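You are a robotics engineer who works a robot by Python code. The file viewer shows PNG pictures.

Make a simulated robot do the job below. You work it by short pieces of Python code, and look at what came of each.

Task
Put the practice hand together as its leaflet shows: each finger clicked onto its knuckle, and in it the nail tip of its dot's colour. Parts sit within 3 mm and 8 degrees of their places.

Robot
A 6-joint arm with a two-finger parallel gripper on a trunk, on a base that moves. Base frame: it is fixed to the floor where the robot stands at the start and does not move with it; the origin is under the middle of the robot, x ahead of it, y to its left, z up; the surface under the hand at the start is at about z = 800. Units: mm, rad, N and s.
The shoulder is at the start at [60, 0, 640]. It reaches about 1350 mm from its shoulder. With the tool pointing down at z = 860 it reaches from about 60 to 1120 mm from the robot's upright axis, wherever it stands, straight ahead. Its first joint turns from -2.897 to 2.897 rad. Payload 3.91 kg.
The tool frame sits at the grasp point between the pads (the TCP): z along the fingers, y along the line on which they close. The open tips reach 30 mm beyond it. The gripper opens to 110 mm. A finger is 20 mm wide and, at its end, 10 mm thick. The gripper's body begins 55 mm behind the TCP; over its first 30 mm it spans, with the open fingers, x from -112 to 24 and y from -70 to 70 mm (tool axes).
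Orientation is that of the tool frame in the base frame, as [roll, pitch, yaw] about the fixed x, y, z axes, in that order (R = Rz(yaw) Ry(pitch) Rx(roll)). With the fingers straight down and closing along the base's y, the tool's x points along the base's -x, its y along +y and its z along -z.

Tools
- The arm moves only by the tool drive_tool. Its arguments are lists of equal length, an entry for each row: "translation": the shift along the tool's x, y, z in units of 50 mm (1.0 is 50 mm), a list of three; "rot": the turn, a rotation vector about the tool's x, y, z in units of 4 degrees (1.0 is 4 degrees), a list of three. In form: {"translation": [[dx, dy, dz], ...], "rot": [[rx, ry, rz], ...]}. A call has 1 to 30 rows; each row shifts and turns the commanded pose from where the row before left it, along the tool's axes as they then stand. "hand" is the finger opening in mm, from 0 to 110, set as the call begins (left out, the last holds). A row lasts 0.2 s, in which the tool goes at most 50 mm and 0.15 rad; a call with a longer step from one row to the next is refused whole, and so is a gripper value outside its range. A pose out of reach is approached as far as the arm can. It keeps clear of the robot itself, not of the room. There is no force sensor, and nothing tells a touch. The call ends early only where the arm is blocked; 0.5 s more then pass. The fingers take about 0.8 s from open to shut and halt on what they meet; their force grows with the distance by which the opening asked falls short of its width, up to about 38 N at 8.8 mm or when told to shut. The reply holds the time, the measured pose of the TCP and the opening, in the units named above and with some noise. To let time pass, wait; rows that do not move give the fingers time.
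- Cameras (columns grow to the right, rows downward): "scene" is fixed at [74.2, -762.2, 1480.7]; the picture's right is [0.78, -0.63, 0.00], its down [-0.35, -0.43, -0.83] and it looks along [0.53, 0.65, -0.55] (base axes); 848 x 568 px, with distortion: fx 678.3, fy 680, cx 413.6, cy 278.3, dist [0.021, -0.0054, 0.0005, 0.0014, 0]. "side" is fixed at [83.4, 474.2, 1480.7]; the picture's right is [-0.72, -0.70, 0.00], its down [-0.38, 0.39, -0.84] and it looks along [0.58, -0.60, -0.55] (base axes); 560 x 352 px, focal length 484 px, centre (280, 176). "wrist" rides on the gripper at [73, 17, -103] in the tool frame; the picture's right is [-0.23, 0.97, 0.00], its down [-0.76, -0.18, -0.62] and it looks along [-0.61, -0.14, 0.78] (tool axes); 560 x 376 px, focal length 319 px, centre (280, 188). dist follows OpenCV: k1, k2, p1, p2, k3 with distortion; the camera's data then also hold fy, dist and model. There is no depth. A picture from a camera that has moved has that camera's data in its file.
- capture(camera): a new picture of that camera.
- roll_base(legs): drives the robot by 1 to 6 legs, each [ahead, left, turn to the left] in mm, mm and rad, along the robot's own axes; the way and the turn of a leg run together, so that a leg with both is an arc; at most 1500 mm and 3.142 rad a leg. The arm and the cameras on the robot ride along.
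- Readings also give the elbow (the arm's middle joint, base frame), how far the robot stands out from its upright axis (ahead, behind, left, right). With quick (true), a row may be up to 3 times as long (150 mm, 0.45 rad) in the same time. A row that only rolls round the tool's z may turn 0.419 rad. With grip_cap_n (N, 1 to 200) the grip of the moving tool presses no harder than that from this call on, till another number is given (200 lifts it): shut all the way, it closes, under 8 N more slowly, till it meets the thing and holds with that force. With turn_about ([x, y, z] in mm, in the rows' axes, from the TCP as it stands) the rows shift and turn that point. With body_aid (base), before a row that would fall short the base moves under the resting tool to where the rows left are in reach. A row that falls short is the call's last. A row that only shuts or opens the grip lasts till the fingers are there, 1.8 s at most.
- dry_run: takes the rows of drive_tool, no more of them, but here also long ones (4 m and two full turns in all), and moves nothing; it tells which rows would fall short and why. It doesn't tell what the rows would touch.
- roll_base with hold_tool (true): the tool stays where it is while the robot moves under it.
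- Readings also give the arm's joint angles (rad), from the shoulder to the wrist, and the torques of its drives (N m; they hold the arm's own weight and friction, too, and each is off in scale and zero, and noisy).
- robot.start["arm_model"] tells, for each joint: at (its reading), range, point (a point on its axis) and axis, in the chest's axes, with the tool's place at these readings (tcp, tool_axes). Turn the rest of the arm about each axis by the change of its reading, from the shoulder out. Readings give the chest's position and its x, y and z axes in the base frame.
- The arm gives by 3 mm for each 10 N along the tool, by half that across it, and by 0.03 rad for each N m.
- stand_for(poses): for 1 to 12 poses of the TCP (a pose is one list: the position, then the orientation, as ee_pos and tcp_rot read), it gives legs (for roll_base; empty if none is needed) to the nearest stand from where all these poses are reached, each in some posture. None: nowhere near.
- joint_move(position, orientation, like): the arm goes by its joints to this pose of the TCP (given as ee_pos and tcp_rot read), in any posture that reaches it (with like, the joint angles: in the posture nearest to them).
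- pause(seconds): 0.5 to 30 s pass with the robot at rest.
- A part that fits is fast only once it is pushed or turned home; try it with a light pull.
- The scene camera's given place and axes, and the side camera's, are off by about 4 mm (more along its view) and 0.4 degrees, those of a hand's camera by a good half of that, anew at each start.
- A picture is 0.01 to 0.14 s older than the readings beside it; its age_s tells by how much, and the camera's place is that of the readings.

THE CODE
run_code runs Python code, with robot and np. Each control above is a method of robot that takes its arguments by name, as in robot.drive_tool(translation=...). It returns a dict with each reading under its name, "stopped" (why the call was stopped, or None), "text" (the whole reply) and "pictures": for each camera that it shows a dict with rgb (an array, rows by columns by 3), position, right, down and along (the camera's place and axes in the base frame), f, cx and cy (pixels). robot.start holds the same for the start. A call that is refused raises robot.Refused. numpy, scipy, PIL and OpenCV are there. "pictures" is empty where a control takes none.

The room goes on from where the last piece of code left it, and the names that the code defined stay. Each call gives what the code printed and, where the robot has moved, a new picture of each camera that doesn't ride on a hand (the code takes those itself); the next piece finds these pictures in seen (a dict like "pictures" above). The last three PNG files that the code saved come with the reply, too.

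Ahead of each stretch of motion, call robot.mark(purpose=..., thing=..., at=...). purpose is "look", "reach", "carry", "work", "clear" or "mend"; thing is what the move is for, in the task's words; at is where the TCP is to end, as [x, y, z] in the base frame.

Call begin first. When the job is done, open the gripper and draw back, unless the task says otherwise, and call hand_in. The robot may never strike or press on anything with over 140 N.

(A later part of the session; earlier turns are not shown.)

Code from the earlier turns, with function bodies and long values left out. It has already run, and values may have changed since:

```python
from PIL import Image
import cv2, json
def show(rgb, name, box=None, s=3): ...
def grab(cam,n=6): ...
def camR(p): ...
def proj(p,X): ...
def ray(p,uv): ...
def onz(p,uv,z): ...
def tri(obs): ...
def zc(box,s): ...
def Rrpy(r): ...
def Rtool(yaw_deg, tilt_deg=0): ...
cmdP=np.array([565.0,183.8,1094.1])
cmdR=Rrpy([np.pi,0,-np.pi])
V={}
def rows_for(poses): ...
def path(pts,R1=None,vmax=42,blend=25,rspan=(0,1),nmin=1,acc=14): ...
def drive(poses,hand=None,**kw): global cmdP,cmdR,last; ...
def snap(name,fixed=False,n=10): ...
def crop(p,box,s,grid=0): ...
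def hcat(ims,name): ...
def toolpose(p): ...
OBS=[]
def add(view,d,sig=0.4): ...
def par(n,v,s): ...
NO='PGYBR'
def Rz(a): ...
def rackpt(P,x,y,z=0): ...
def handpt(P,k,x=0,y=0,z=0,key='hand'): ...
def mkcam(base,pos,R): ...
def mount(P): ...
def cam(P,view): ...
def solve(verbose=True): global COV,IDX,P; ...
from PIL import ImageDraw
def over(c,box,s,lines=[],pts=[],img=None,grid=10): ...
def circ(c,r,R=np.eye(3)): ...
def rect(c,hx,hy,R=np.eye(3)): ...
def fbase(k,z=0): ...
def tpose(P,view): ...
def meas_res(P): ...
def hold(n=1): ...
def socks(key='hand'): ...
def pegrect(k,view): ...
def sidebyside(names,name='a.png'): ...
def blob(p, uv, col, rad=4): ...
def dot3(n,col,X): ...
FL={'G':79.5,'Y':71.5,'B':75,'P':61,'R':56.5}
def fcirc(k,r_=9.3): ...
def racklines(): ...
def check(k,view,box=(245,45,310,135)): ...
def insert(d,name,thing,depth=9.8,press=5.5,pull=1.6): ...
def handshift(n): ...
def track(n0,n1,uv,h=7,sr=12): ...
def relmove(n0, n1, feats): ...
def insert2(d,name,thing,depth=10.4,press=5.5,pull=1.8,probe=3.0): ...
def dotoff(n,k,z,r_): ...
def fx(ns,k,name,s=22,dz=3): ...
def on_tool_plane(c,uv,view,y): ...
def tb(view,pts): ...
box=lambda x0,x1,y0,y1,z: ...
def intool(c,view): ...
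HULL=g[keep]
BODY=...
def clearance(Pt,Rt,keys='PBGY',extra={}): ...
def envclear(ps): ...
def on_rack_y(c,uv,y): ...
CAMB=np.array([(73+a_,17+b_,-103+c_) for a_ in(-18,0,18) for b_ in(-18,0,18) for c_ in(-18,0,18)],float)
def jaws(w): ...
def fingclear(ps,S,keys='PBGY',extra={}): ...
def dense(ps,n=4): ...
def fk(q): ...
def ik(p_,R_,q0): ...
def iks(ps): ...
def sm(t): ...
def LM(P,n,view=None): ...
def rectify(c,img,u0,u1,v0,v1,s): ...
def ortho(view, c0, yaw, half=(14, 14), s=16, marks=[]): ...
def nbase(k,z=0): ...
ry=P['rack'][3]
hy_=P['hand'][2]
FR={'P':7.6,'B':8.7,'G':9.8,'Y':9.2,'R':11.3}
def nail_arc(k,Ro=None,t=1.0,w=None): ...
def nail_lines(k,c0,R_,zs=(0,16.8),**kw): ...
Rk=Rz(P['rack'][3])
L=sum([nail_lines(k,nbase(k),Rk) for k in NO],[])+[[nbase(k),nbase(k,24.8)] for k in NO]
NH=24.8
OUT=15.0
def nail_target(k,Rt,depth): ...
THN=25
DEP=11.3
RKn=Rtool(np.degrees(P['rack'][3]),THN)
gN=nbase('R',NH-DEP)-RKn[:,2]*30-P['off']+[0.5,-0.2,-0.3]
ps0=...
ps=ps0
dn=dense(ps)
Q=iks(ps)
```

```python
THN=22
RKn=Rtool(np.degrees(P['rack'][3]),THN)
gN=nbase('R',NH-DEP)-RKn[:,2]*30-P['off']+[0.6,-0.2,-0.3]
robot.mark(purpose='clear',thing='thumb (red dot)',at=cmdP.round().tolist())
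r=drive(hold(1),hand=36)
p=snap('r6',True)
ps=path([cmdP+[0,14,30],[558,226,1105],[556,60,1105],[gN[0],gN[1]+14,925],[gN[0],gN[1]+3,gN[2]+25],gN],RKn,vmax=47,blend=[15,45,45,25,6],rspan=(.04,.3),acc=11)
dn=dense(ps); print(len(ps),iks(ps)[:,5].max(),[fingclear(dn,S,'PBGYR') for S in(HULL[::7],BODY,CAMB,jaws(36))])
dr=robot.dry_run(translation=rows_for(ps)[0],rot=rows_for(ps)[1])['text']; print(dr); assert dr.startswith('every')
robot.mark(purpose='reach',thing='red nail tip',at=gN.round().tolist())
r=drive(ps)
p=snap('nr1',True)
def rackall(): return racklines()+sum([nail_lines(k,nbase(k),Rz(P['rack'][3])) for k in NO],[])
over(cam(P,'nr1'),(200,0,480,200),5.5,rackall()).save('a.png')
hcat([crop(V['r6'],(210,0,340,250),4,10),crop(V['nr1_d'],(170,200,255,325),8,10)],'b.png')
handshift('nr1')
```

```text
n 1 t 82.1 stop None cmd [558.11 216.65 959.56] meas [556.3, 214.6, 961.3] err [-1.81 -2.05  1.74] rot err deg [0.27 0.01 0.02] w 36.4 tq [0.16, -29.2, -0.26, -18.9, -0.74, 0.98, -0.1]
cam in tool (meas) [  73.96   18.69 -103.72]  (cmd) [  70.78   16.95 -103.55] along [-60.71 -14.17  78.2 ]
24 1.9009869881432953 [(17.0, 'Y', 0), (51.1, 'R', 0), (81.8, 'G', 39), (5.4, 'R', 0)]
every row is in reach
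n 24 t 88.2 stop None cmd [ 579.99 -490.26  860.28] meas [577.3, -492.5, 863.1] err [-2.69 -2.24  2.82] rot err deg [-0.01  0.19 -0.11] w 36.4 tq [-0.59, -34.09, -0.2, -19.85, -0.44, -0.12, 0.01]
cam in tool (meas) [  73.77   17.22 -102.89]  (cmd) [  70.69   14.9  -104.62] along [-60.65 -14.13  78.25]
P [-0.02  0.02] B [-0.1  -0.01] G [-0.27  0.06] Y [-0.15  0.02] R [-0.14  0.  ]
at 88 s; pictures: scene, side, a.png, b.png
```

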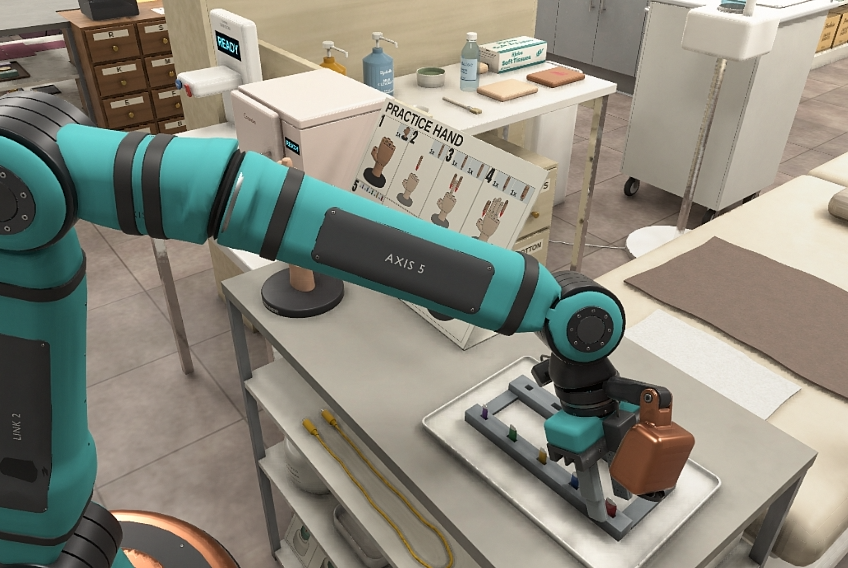

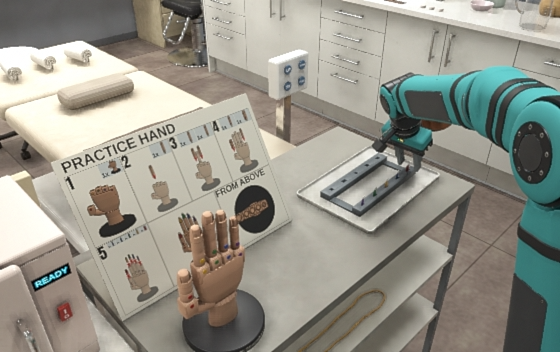

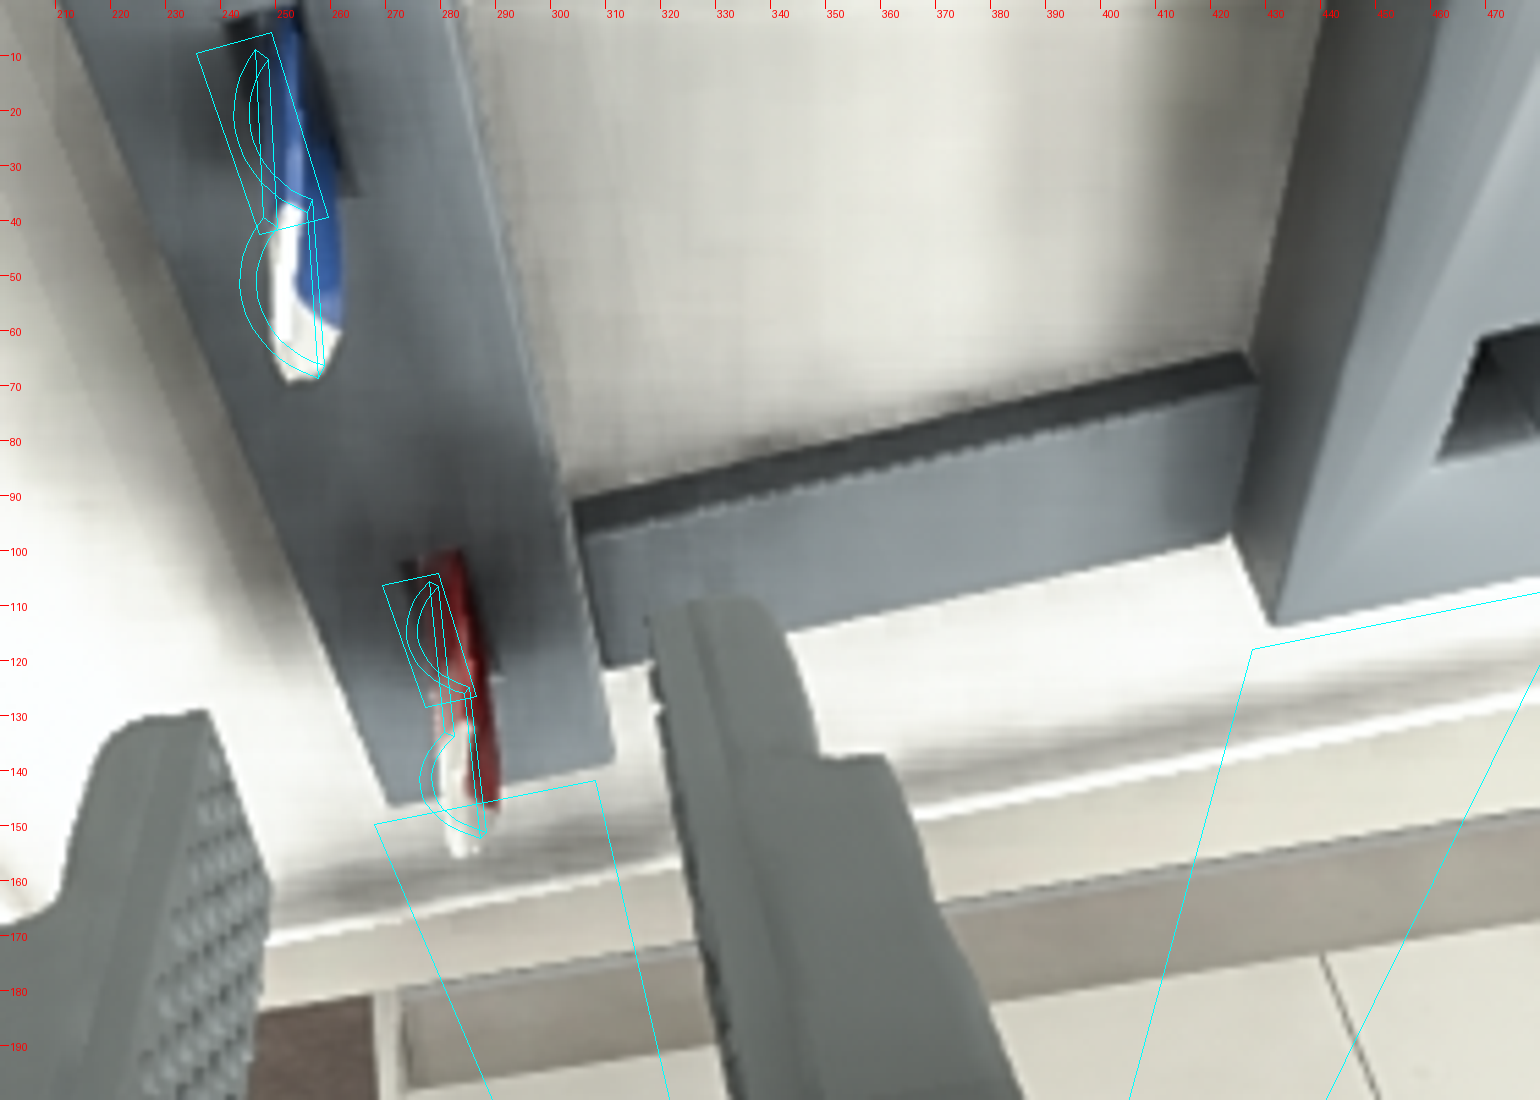

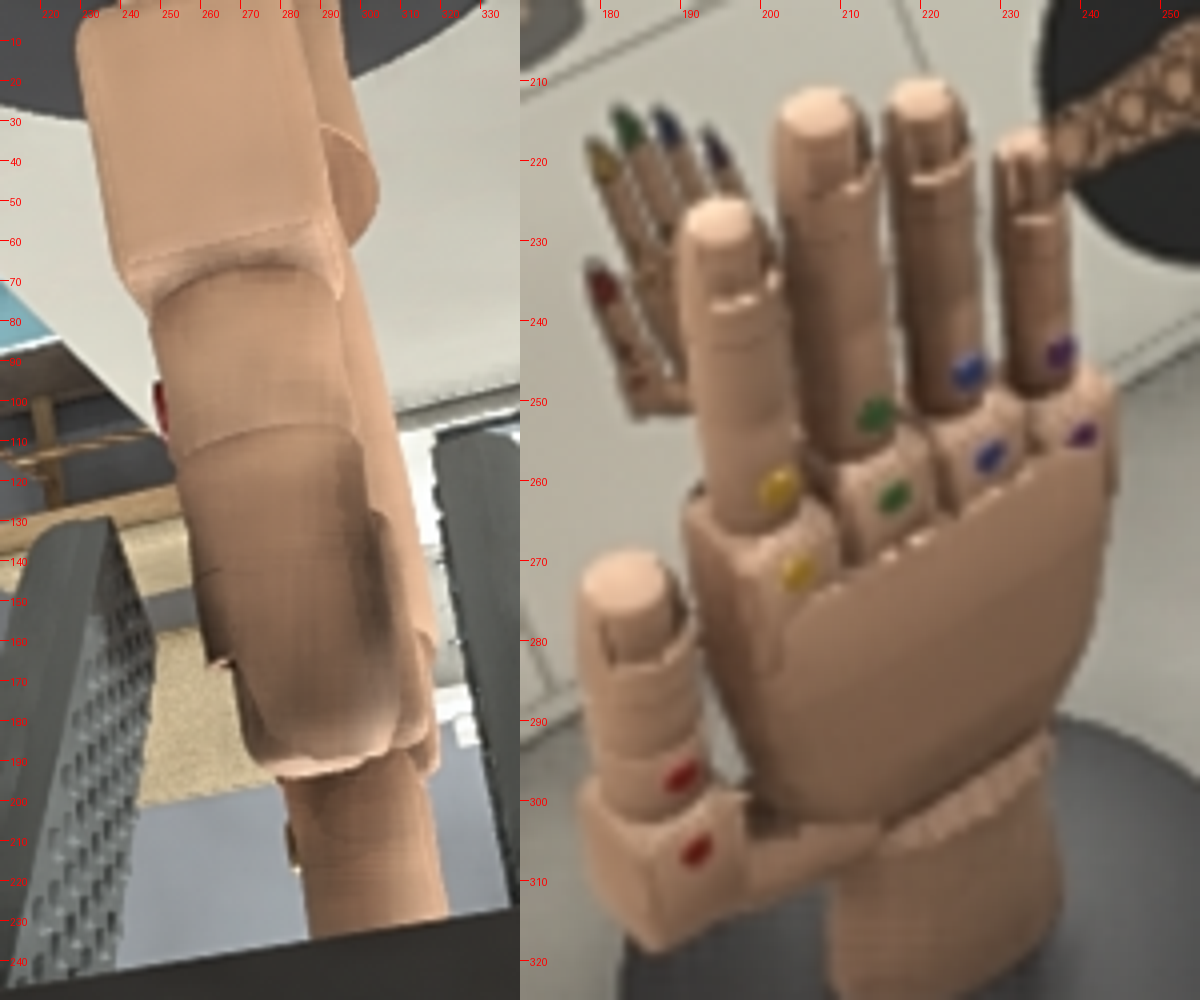

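```python
par('v_nr1',np.zeros(6),[1.5]*3+[0.0007]*3)
add('nr1',dict(n3=(270.5,146.7),n4=(311.8,138.5),f3=(431.5,114.2),sRa=(272.7,102.0),sRb=(283.6,99.6),sRc=(291.3,123.6),sBa=(240.4,4.4),sBc=(265.6,35.6),rGa=(468.7,61.6),rGd=(461.1,84.0)),0.5)
solve()
Pt,Rt=tpose(P,'nr1'); need=nbase('R',NH-DEP)-(Pt+Rt@[0,-0.3,30]); print('need',need)
over(cam(P,'nr1'),(225,0,335,170),7,rackall()).save('a.png')
```

```text
D rms 0.21 max n3 0.5 [0. 0. 0.]
S rms 0.23 max hPo 0.53 [0. 0. 0.]
b1 rms 0.22 max sGb 0.57 [-0.11  0.12  0.8 ]
b3 rms 0.13 max k1G 0.26 [ 0.57  0.2  -0.26]
g1 rms 0.29 max n4 0.64 [ 0.59 -0.75 -0.79]
h1 rms 0.21 max hYb 0.47 [-0.59  0.54  0.55]
h2 rms 0.23 max hYa 0.54 [-0.47 -0.4  -0.05]
h6 rms 0.28 max hYa 0.56 [ 0.46 -0.63 -0.27]
nr1 rms 0.52 max sBc 0.97 [-2.05 -0.64  1.35]
p1 rms 0.21 max sBa 0.56 [-0.73 -0.09  0.68]
r1 rms 0.42 max sBa 1.23 [-0.84  0.9   0.27]
r3 rms 0.13 max hRa 0.25 [-0.2   0.03  0.96]
r4 rms 0.28 max hRa 0.56 [-0.28 -0.39  1.2 ]
t1 rms 0.24 max n2 0.7 [-0.61 -0.4   0.3 ]
t2 rms 0.26 max sBb 0.54 [ 0.8  -0.54 -0.36]
t3 rms 0.31 max n4 0.6 [ 0.64  0.78 -0.46]
w0 rms 0.3 max hYd 0.63 [ 0.09  0.07 -0.18]
y1 rms 0.23 max sBc 0.52 [-0.63  0.05 -0.48]
y3 rms 0.34 max hRb 0.81 [-0.02  0.88  0.06]
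y5 rms 0.17 max lpG 0.35 [ 0.45  0.08 -0.28]
pad [ 0.48 -0.22  0.27 -0.71 -0.85  0.29 -0.71 -0.14  0.03  0.38  0.54 -0.2 ]
dm [ 1.09 -0.09 -0.78] +- [0.28 0.23 0.49]
dr [-0.71  3.58  0.89] +- [1.09 1.28 0.94]
Sp [ 4.44  6.34 -3.99] +- [2.1  1.44 2.09]
Sr [-7.03 -3.2   1.59] +- [2.2  2.09 1.37]
Dp [ 2.19 -0.4  -0.29] +- [2.57 0.85 2.44]
Dr [-3.86  1.03  4.02] +- [2.32 1.95 2.81]
rack [ 576.25 -401.41  820.91    0.02] +- [0.28 0.33 0.51 0.  ]
rk [124.69  11.64  75.4  104.67  50.11   5.01] +- [0.16 0.09 0.18 0.18 0.07 0.08]
sw [10.76 14.   13.46 13.33 16.88] +- [0.23 0.18 0.15 0.12 0.17]
hand [553.29 143.73  -0.05] +- [0.25 0.32 0.  ]
hy [-46.05 -22.96  -0.    23.2   52.52] +- [0.25 0.22 0.   0.16 0.22]
hz [957.17 966.1  969.84 964.97 911.9 ] +- [0.57 0.55 0.53 0.51 0.47]
hw [ 7.84  9.63 12.7  11.01 13.96  8.22] +- [0.31 0.3  0.19 0.11 0.14 0.07]
hxR [-0.03] +- [0.15]
pad [ 9.5  29.64  0.5 ] +- [0.14 0.47 0.16]
off [-1.08 -0.3   1.63] +- [0.23 0.23 0.23]
pegG [ 1.8  -0.48 77.25  6.79 11.06] +- [0.32 0.17 0.61 0.24 0.51]
rhG [ 8.86 13.11] +- [0.38 0.29]
pegY [-0.23 -0.58 71.94  6.79  9.32] +- [0.34 0.18 0.52 0.16 0.3 ]
pegB [-0.   -0.75 77.21  6.66  8.06] +- [0.55 0.5  0.48 0.2  0.29]
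k1G [ 553.57  148.03 1048.08] +- [0.41 0.92 1.41]
k2G [ 553.3   138.21 1047.71] +- [4. 4. 4.]
lpG [ 547.87  150.67 1034.29] +- [0.37 0.69 1.05]
k1Y [ 554.55  170.82 1035.05] +- [0.33 0.53 0.99]
k2Y [ 554.27  161.05 1035.1 ] +- [0.34 0.6  1.01]
lpY [ 549.32  174.15 1022.72] +- [0.88 2.02 3.37]
rhY [ 8.09 11.67] +- [0.34 0.42]
pegP [ 0.22 -0.5  64.17  6.7   6.3 ] +- [1.  1.  0.6 0.2 0.3]
rhB [ 9.03 10.41] +- [0.16 0.27]
tpR [31.82  0.1  52.21  6.56 12.46] +- [0.25 0.15 0.46 0.15 0.3 ]
need [ 1.94  0.83 -1.02]
at 88 s; pictures: a.png
```

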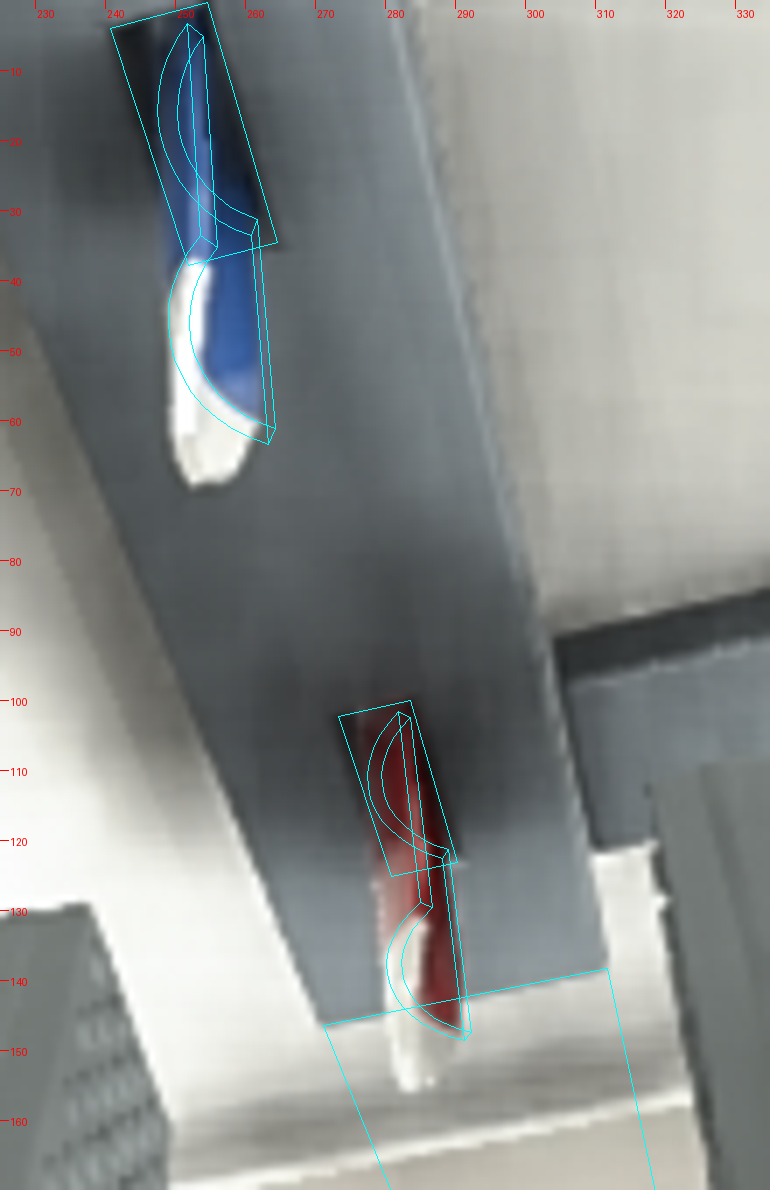

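```python
r=drive([(cmdP+[1.0,0.4,-0.5],cmdR),(cmdP+[1.4,0.6,-0.8],cmdR)],hand=12)
p=snap('nr2')
def refit_from(n0,n1,names,sig=0.4,h=6,thr=0.85):
    # track landmarks seen in n0 into n1 and fit n1's pose
    d={}
    for o in OBS:
        if o[0]==n0 and (names is None or o[1] in names):
            q,s=track(n0,n1,o[2],h)
            if s>thr: d[o[1]]=q
    par('v_'+n1,np.zeros(6),[1.5]*3+[0.0007]*3); add(n1,d,sig); print('tracked',list(d)); solve(False); print('dev',P['v_'+n1][:3])
refit_from('nr1','nr2',['f3','rGa','rGd','sBc','sRa','sRb'])
Pt,Rt=tpose(P,'nr2'); need=nbase('R',NH-DEP)-(Pt+Rt@[0,-0.3,30]); print('need',need)
hcat([crop(V['nr2'],(235,80,335,190),7,10),over(cam(P,'nr2'),(235,80,335,190),7,rackall())],'a.png')
```

```text
n 2 t 88.9 stop None cmd [ 581.39 -489.66  859.48] meas [578.5, -490.8, 862.5] err [-2.89 -1.14  3.02] rot err deg [ 0.11  0.3  -0.15] w 12.4 tq [-0.13, -34.05, -0.25, -19.33, -0.5, -0.24, 0.0]
cam in tool (meas) [  73.2    19.2  -103.77]  (cmd) [  70.86   16.92 -106.2 ] along [-60.67 -13.97  78.26]
tracked ['f3', 'sRb', 'sBc', 'rGa', 'rGd']
dev [-1.23 -0.07  1.6 ]
need [-0.15 -0.38 -0.43]
at 89 s; pictures: scene, side, a.png
```

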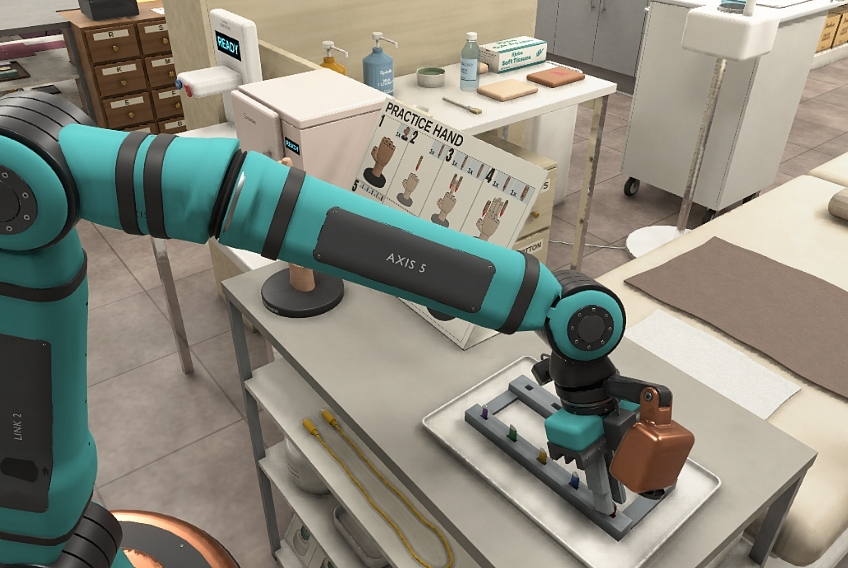

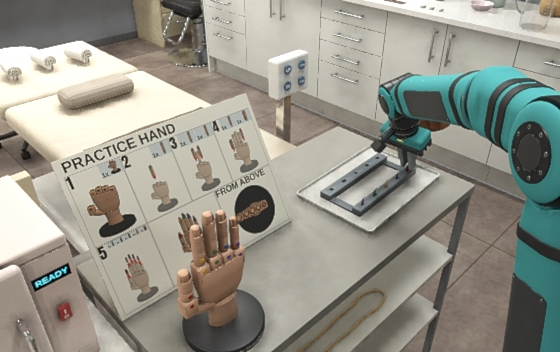

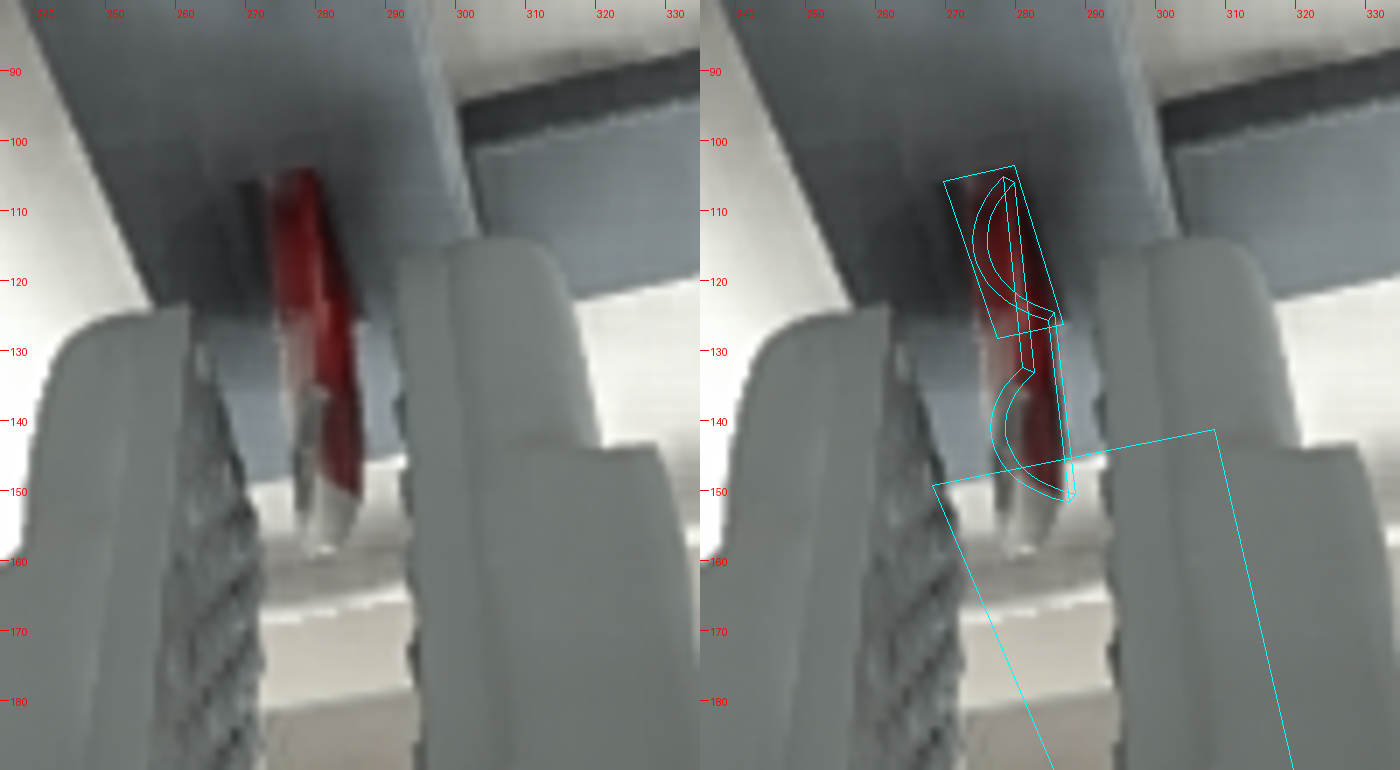

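```python
r=drive(hold(1),hand=0)
p=snap('nr3')
hcat([crop(V['nr3'],(245,85,315,175),10,10),over(cam(P,'nr2'),(245,85,315,175),10,rackall(),img=V['nr3'])],'a.png')
print(track('nr2','nr3',(431.5-4,114.2+4)),track('nr2','nr3',(258,38)))
```

```text
n 1 t 89.7 stop None cmd [ 581.39 -489.66  859.48] meas [578.9, -491.8, 860.6] err [-2.49 -2.14  1.12] rot err deg [-0.    0.08 -0.07] w 3.1 tq [0.3, -34.05, -0.2, -19.41, -0.39, -0.22, -0.07]
cam in tool (meas) [  73.69   18.33 -104.87]  (cmd) [  71.33   16.02 -105.09] along [-60.55 -14.32  78.29]
(array([427.5 , 118.37]), 0.998) (array([258.  ,  40.33]), 0.969)
at 90 s; pictures: scene, side, a.png
```

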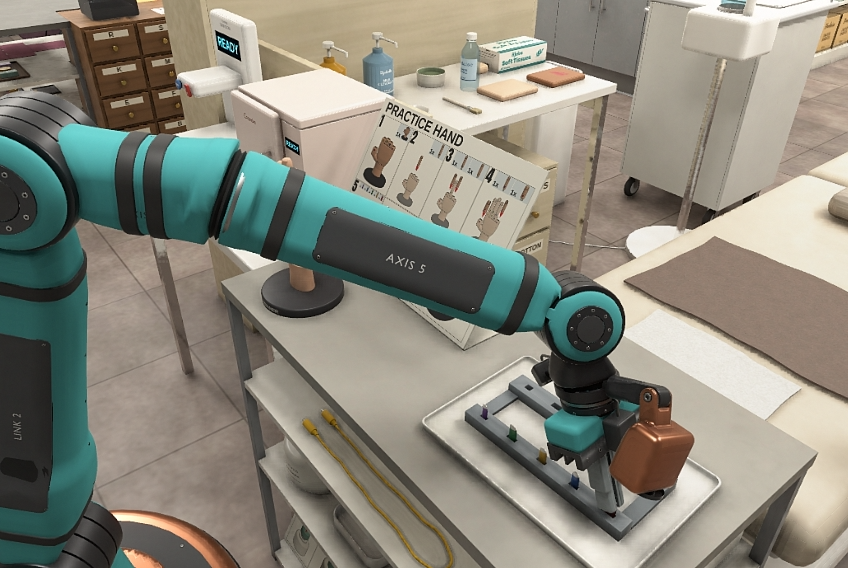

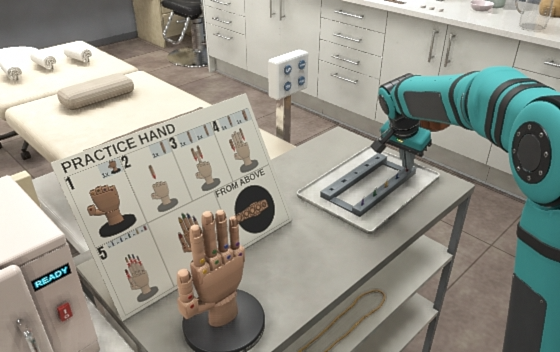

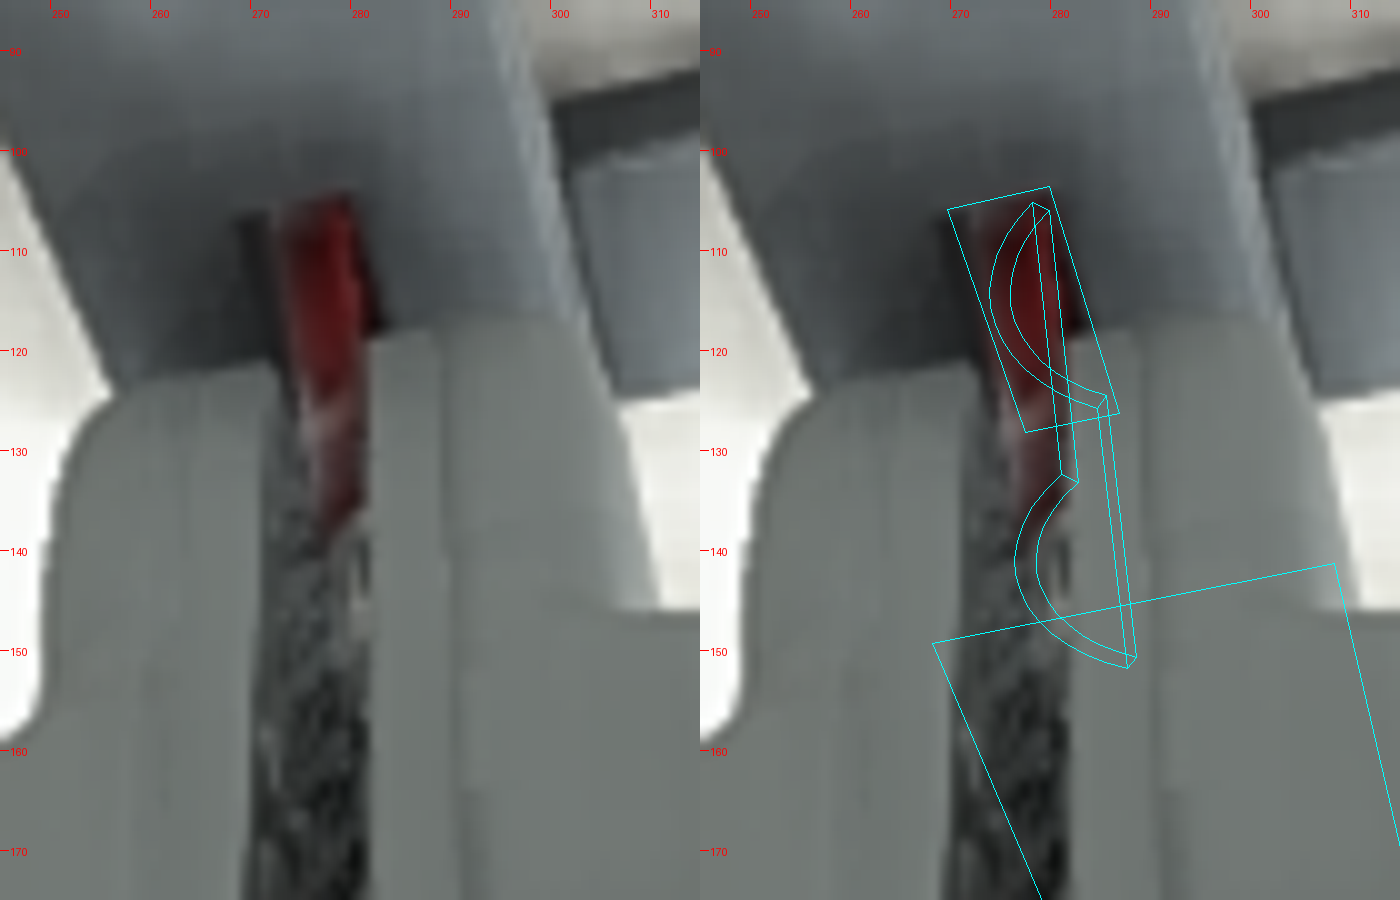

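```python
refit_from('nr2','nr3',['f3','rGa','rGd','sBc'])
Pt,Rt=tpose(P,'nr3'); NIN={'R':(Rt.T@(nbase('R')-Pt),Rt.T@Rz(P['rack'][3]))}; print(NIN['R'])
RHn=Rtool(np.degrees(P['hand'][2]),THN)
_,cx=nail_arc('R')
o_=NIN['R'][0].copy(); o_[1]=-0.3
seatN=handpt(P,'R',cx,0,FL['R']+OUT-NH)-RHn@o_-P['off']+[0.2,0,-0.8]; print(seatN)
hov=seatN+[0,0,31]
ps=path([[cmdP[0],cmdP[1],930],[556,60,1128],[hov[0],hov[1]+6,1130],[hov[0],hov[1],1060],hov],RHn,vmax=47,blend=[30,45,35,10],rspan=(.15,.6),acc=10)
NAILS=np.array([o_+NIN['R'][1]@np.array([x,y,z]) for x in(-2,2) for y in(-7.5,0,7.5) for z in(-16,-8,0,10,24)])
dn=dense(ps); print(len(ps),iks(ps)[:,5].max(),[fingclear(dn,S,'PBGYR') for S in(HULL[::7],BODY,CAMB,jaws(4),NAILS)],fingclear(dn,NAILS))
dr=robot.dry_run(translation=rows_for(ps)[0],rot=rows_for(ps)[1])['text']; print(dr); assert dr.startswith('every')
robot.mark(purpose='carry',thing='red nail tip to the thumb',at=seatN.round().tolist())
r=drive(ps)
p=snap('nr4',True)
def fingmodel(k,off=(0,0,0)):
    c_=handpt(P,k,*off); Rh=Rz(P['hand'][2]); A,cx=nail_arc(k)
    return [circ(c_+[0,0,FL[k]-14.2],FR[k]),circ(c_+[0,0,FL[k]-3],FR[k]-3.2),(c_+(A+[cx,0,FL[k]-14.2])@Rh.T,(255,255,0))]
def heldnail(k,view,zs=(-13,0,10)):
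    Pt,Rt=tpose(P,view); o_,Rn=NIN[k]; return [(L,(255,0,0)) for L in nail_lines(k,Pt+Rt@o_,Rt@Rn,zs)]
NIN['R']=(o_,NIN['R'][1])
L=fingmodel('R')+heldnail('R','nr4')
hcat([crop(V['nr4'],(245,25,325,135),9,10),over(cam(P,'nr4'),(245,25,325,135),9,L)],'a.png')
def fx2(n,k,L,name='b.png',s=14,dz=0):
    ims=[]
    for c_,sfx in((cam(P,'S'),'_s'),(cam(P,'D'),'_d')):
        u,v=proj(c_,handpt(P,k,-4,0,FL[k]+dz))[0].astype(int); bx=(u-13,v-20,u+13,v+16)
        ims+=[crop(V[n+sfx],bx,s,5),over(c_,bx,s,L,img=V[n+sfx],grid=5)]
    hcat(ims,name)
fx2('nr4','R',L)
```

```text
tracked ['f3', 'sBc', 'rGa', 'rGd']
dev [-1.32  0.14  1.09]
(array([ 4.48, -0.39, 42.68]), array([[ 0.  ,  0.93, -0.37],
       [ 1.  , -0.  , -0.  ],
       [-0.  , -0.37, -0.93]]))
[550.32 208.71 997.43]
24 1.822033424719995 [(41.2, 'G', 95), (53.5, 'Y', 95), (102.2, 'G', 58), (12.7, 'Y', 87), (2.8, 'R', 95)] (13.5, 'Y', 87)
every row is in reach
n 24 t 95.7 stop None cmd [ 550.32  208.71 1028.43] meas [549.1, 207.8, 1029.3] err [-1.22 -0.91  0.87] rot err deg [-0.12 -0.08  0.02] w 3.1 tq [0.33, -22.87, -0.43, -19.42, -0.6, 0.42, -0.1]
cam in tool (meas) [  72.45   17.63 -102.38]  (cmd) [  71.43   16.32 -102.7 ] along [-60.62 -14.04  78.27]
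at 96 s; pictures: scene, side, a.png, b.png
```

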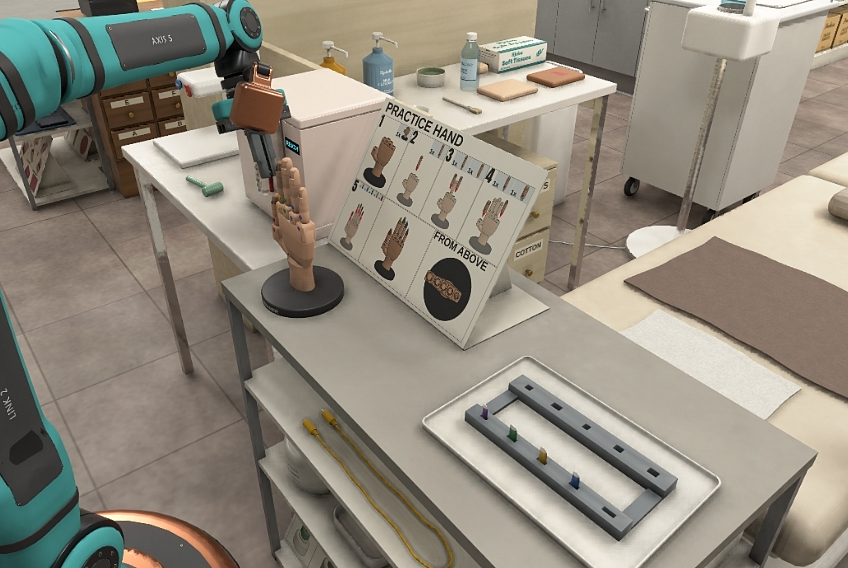

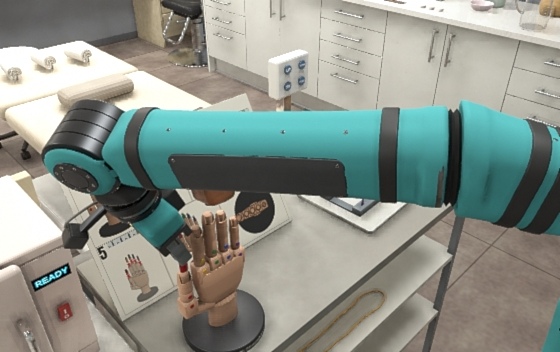

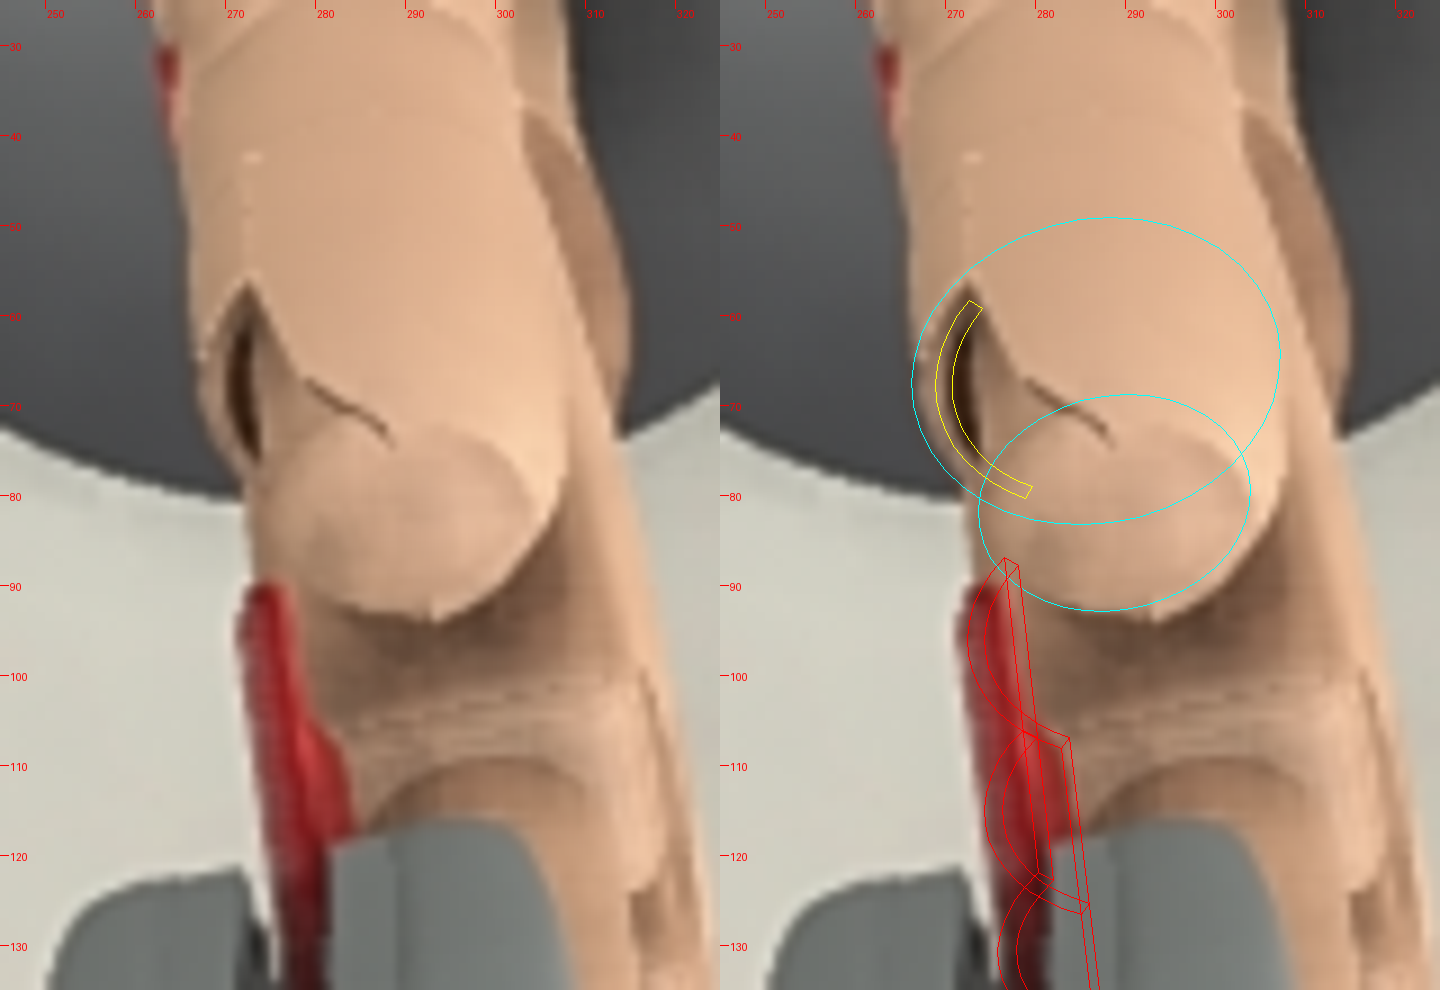

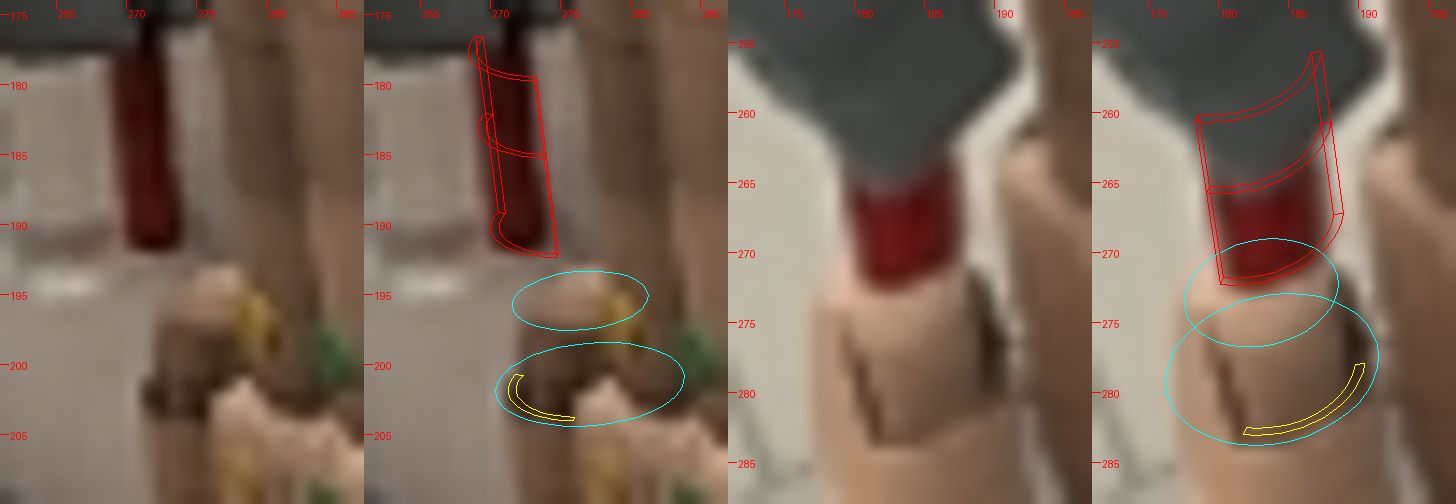

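```python
def edge_row(img,v,u0,u1):
    I=img[int(v)].astype(float); I=cv2.GaussianBlur(img[int(v)-1:int(v)+2].astype(np.float32),(1,3),0)[1]
    g=np.linalg.norm(I[u0+1:u1+1]-I[u0:u1],axis=1); i=g.argmax(); lo,hi=max(i-2,0),min(i+3,len(g))
    w_=np.clip(g[lo:hi]-0.2*g[i],0,None); return u0+1+(w_*np.arange(lo,hi)).sum()/w_.sum()
def on_hand_y(c,uv,k,y=0):
    Rh=Rz(P['hand'][2]); o=Rh.T@(c['position']-handpt(P,k)); d=Rh.T@ray(c,uv); return o+d*(y-o[1])/d[1]
def sil(view,k,name,vs,u0,u1,slope=0):
    c=cam(P,view); out=[]
    for v in vs:
        sh=int(round(slope*(v-vs[0]))); u=edge_row(V[view]['rgb'],v,u0+sh,u1+sh); X=on_hand_y(c,(u,int(v)+.5),k); out.append((round(u,1),v,round(X[0],2),round(X[2],1)))
    print(name,[tuple(float(q) for q in o) for o in out])
sil('nr4','R','outer L',[44,50,56,62,66],261,270)
sil('nr4','R','dome L',[82,84,86,88],268,276)
sil('nr4','R','nail L',[94,96,100,106,112,118],267,276,0.1)
sil('nr4','R','outer R',[68,72,76,80],304,311)
c=cam(P,'nr4')
for nm,uv in dict(lipcorner=(272.6,56.3),k1=(288.6,75.0),k2=(293.2,92.0),nailbot=(274.5,89.6)).items(): print(nm,[on_hand_y(c,uv,'R',y) for y in(8,6,0,-6)])
crop(V['nr4'],(255,45,315,125),14,5).save('a.png')
```

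```text
outer L [(265.0, 44.0, -10.89, 18.6), (266.0, 50.0, -10.63, 24.2), (266.0, 56.0, -11.0, 29.4), (267.2, 62.0, -10.62, 34.7), (270.0, 66.0, -9.31, 38.5)]
dome L [(272.3, 82.0, -8.92, 51.5), (272.6, 84.0, -8.89, 53.0), (272.8, 86.0, -8.88, 54.6), (273.0, 88.0, -8.89, 56.1)]
nail L [(271.3, 94.0, -10.13, 60.1), (271.3, 96.0, -10.28, 61.6), (272.0, 100.0, -10.08, 64.5), (272.9, 106.0, -9.95, 68.8), (273.6, 112.0, -9.9, 72.9), (274.3, 118.0, -9.86, 77.0)]
outer R [(307.7, 68.0, 11.03, 47.2), (308.0, 72.0, 10.78, 50.2), (308.2, 76.0, 10.47, 53.2), (306.9, 80.0, 9.47, 55.9)]
lipcorner [array([-6.06,  8.  , 41.03]), array([-6.34,  6.  , 38.42]), array([-7.17, -0.  , 30.59]), array([-8.  , -6.  , 22.76])]
k1 [array([ 0.96,  8.  , 57.91]), array([ 0.8,  6. , 55.6]), array([ 0.35,  0.  , 48.68]), array([-0.1 , -6.  , 41.75])]
k2 [array([ 1.98,  8.  , 70.24]), array([ 1.85,  6.  , 68.16]), array([ 1.45,  0.  , 61.89]), array([ 1.05, -6.  , 55.63])]
nailbot [array([-6.99,  8.  , 65.78]), array([-7.29,  6.  , 63.62]), array([-8.17,  0.  , 57.12]), array([-9.05, -6.  , 50.62])]
at 96 s; pictures: a.png
```

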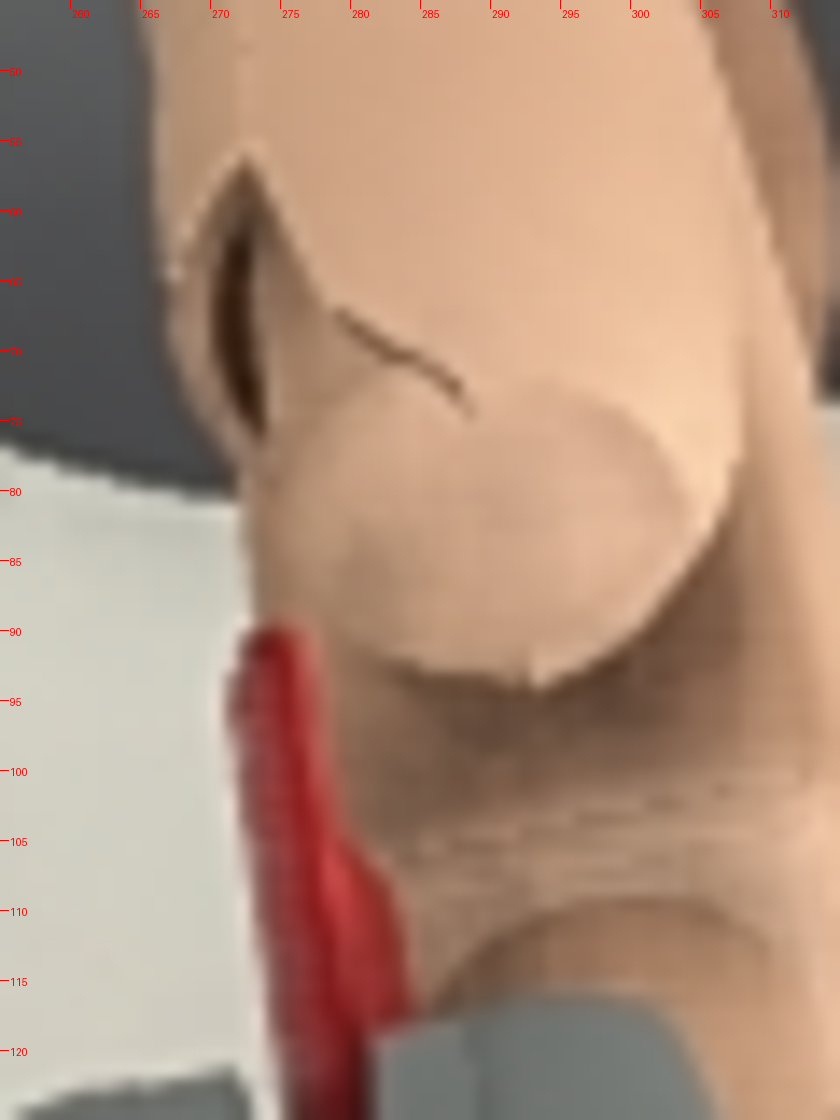

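```python
r=drive([(cmdP+[0.4,0.1,-4],cmdR),(cmdP+[0.6,0.2,-11],cmdR),(cmdP+[0.6,0.2,-16],cmdR),(cmdP+[0.6,0.2,-18.5],cmdR)])
p=snap('nr5',True)
L=fingmodel('R')+heldnail('R','nr5')
hcat([crop(V['nr5'],(250,60,315,135),11,5),over(cam(P,'nr5'),(250,60,315,135),11,L)],'a.png')
fx2('nr5','R',L,dz=-5)
```

```text
n 4 t 96.8 stop None cmd [ 550.92  208.91 1009.93] meas [548.8, 208.3, 1011.8] err [-2.12 -0.61  1.87] rot err deg [-0.23 -0.07  0.08] w 3.1 tq [-0.13, -22.6, -0.31, -19.48, -0.53, 0.52, -0.01]
cam in tool (meas) [  71.84   17.44 -103.44]  (cmd) [  70.9    15.11 -104.65] along [-60.57 -14.26  78.28]
at 97 s; pictures: scene, side, a.png, b.png
```

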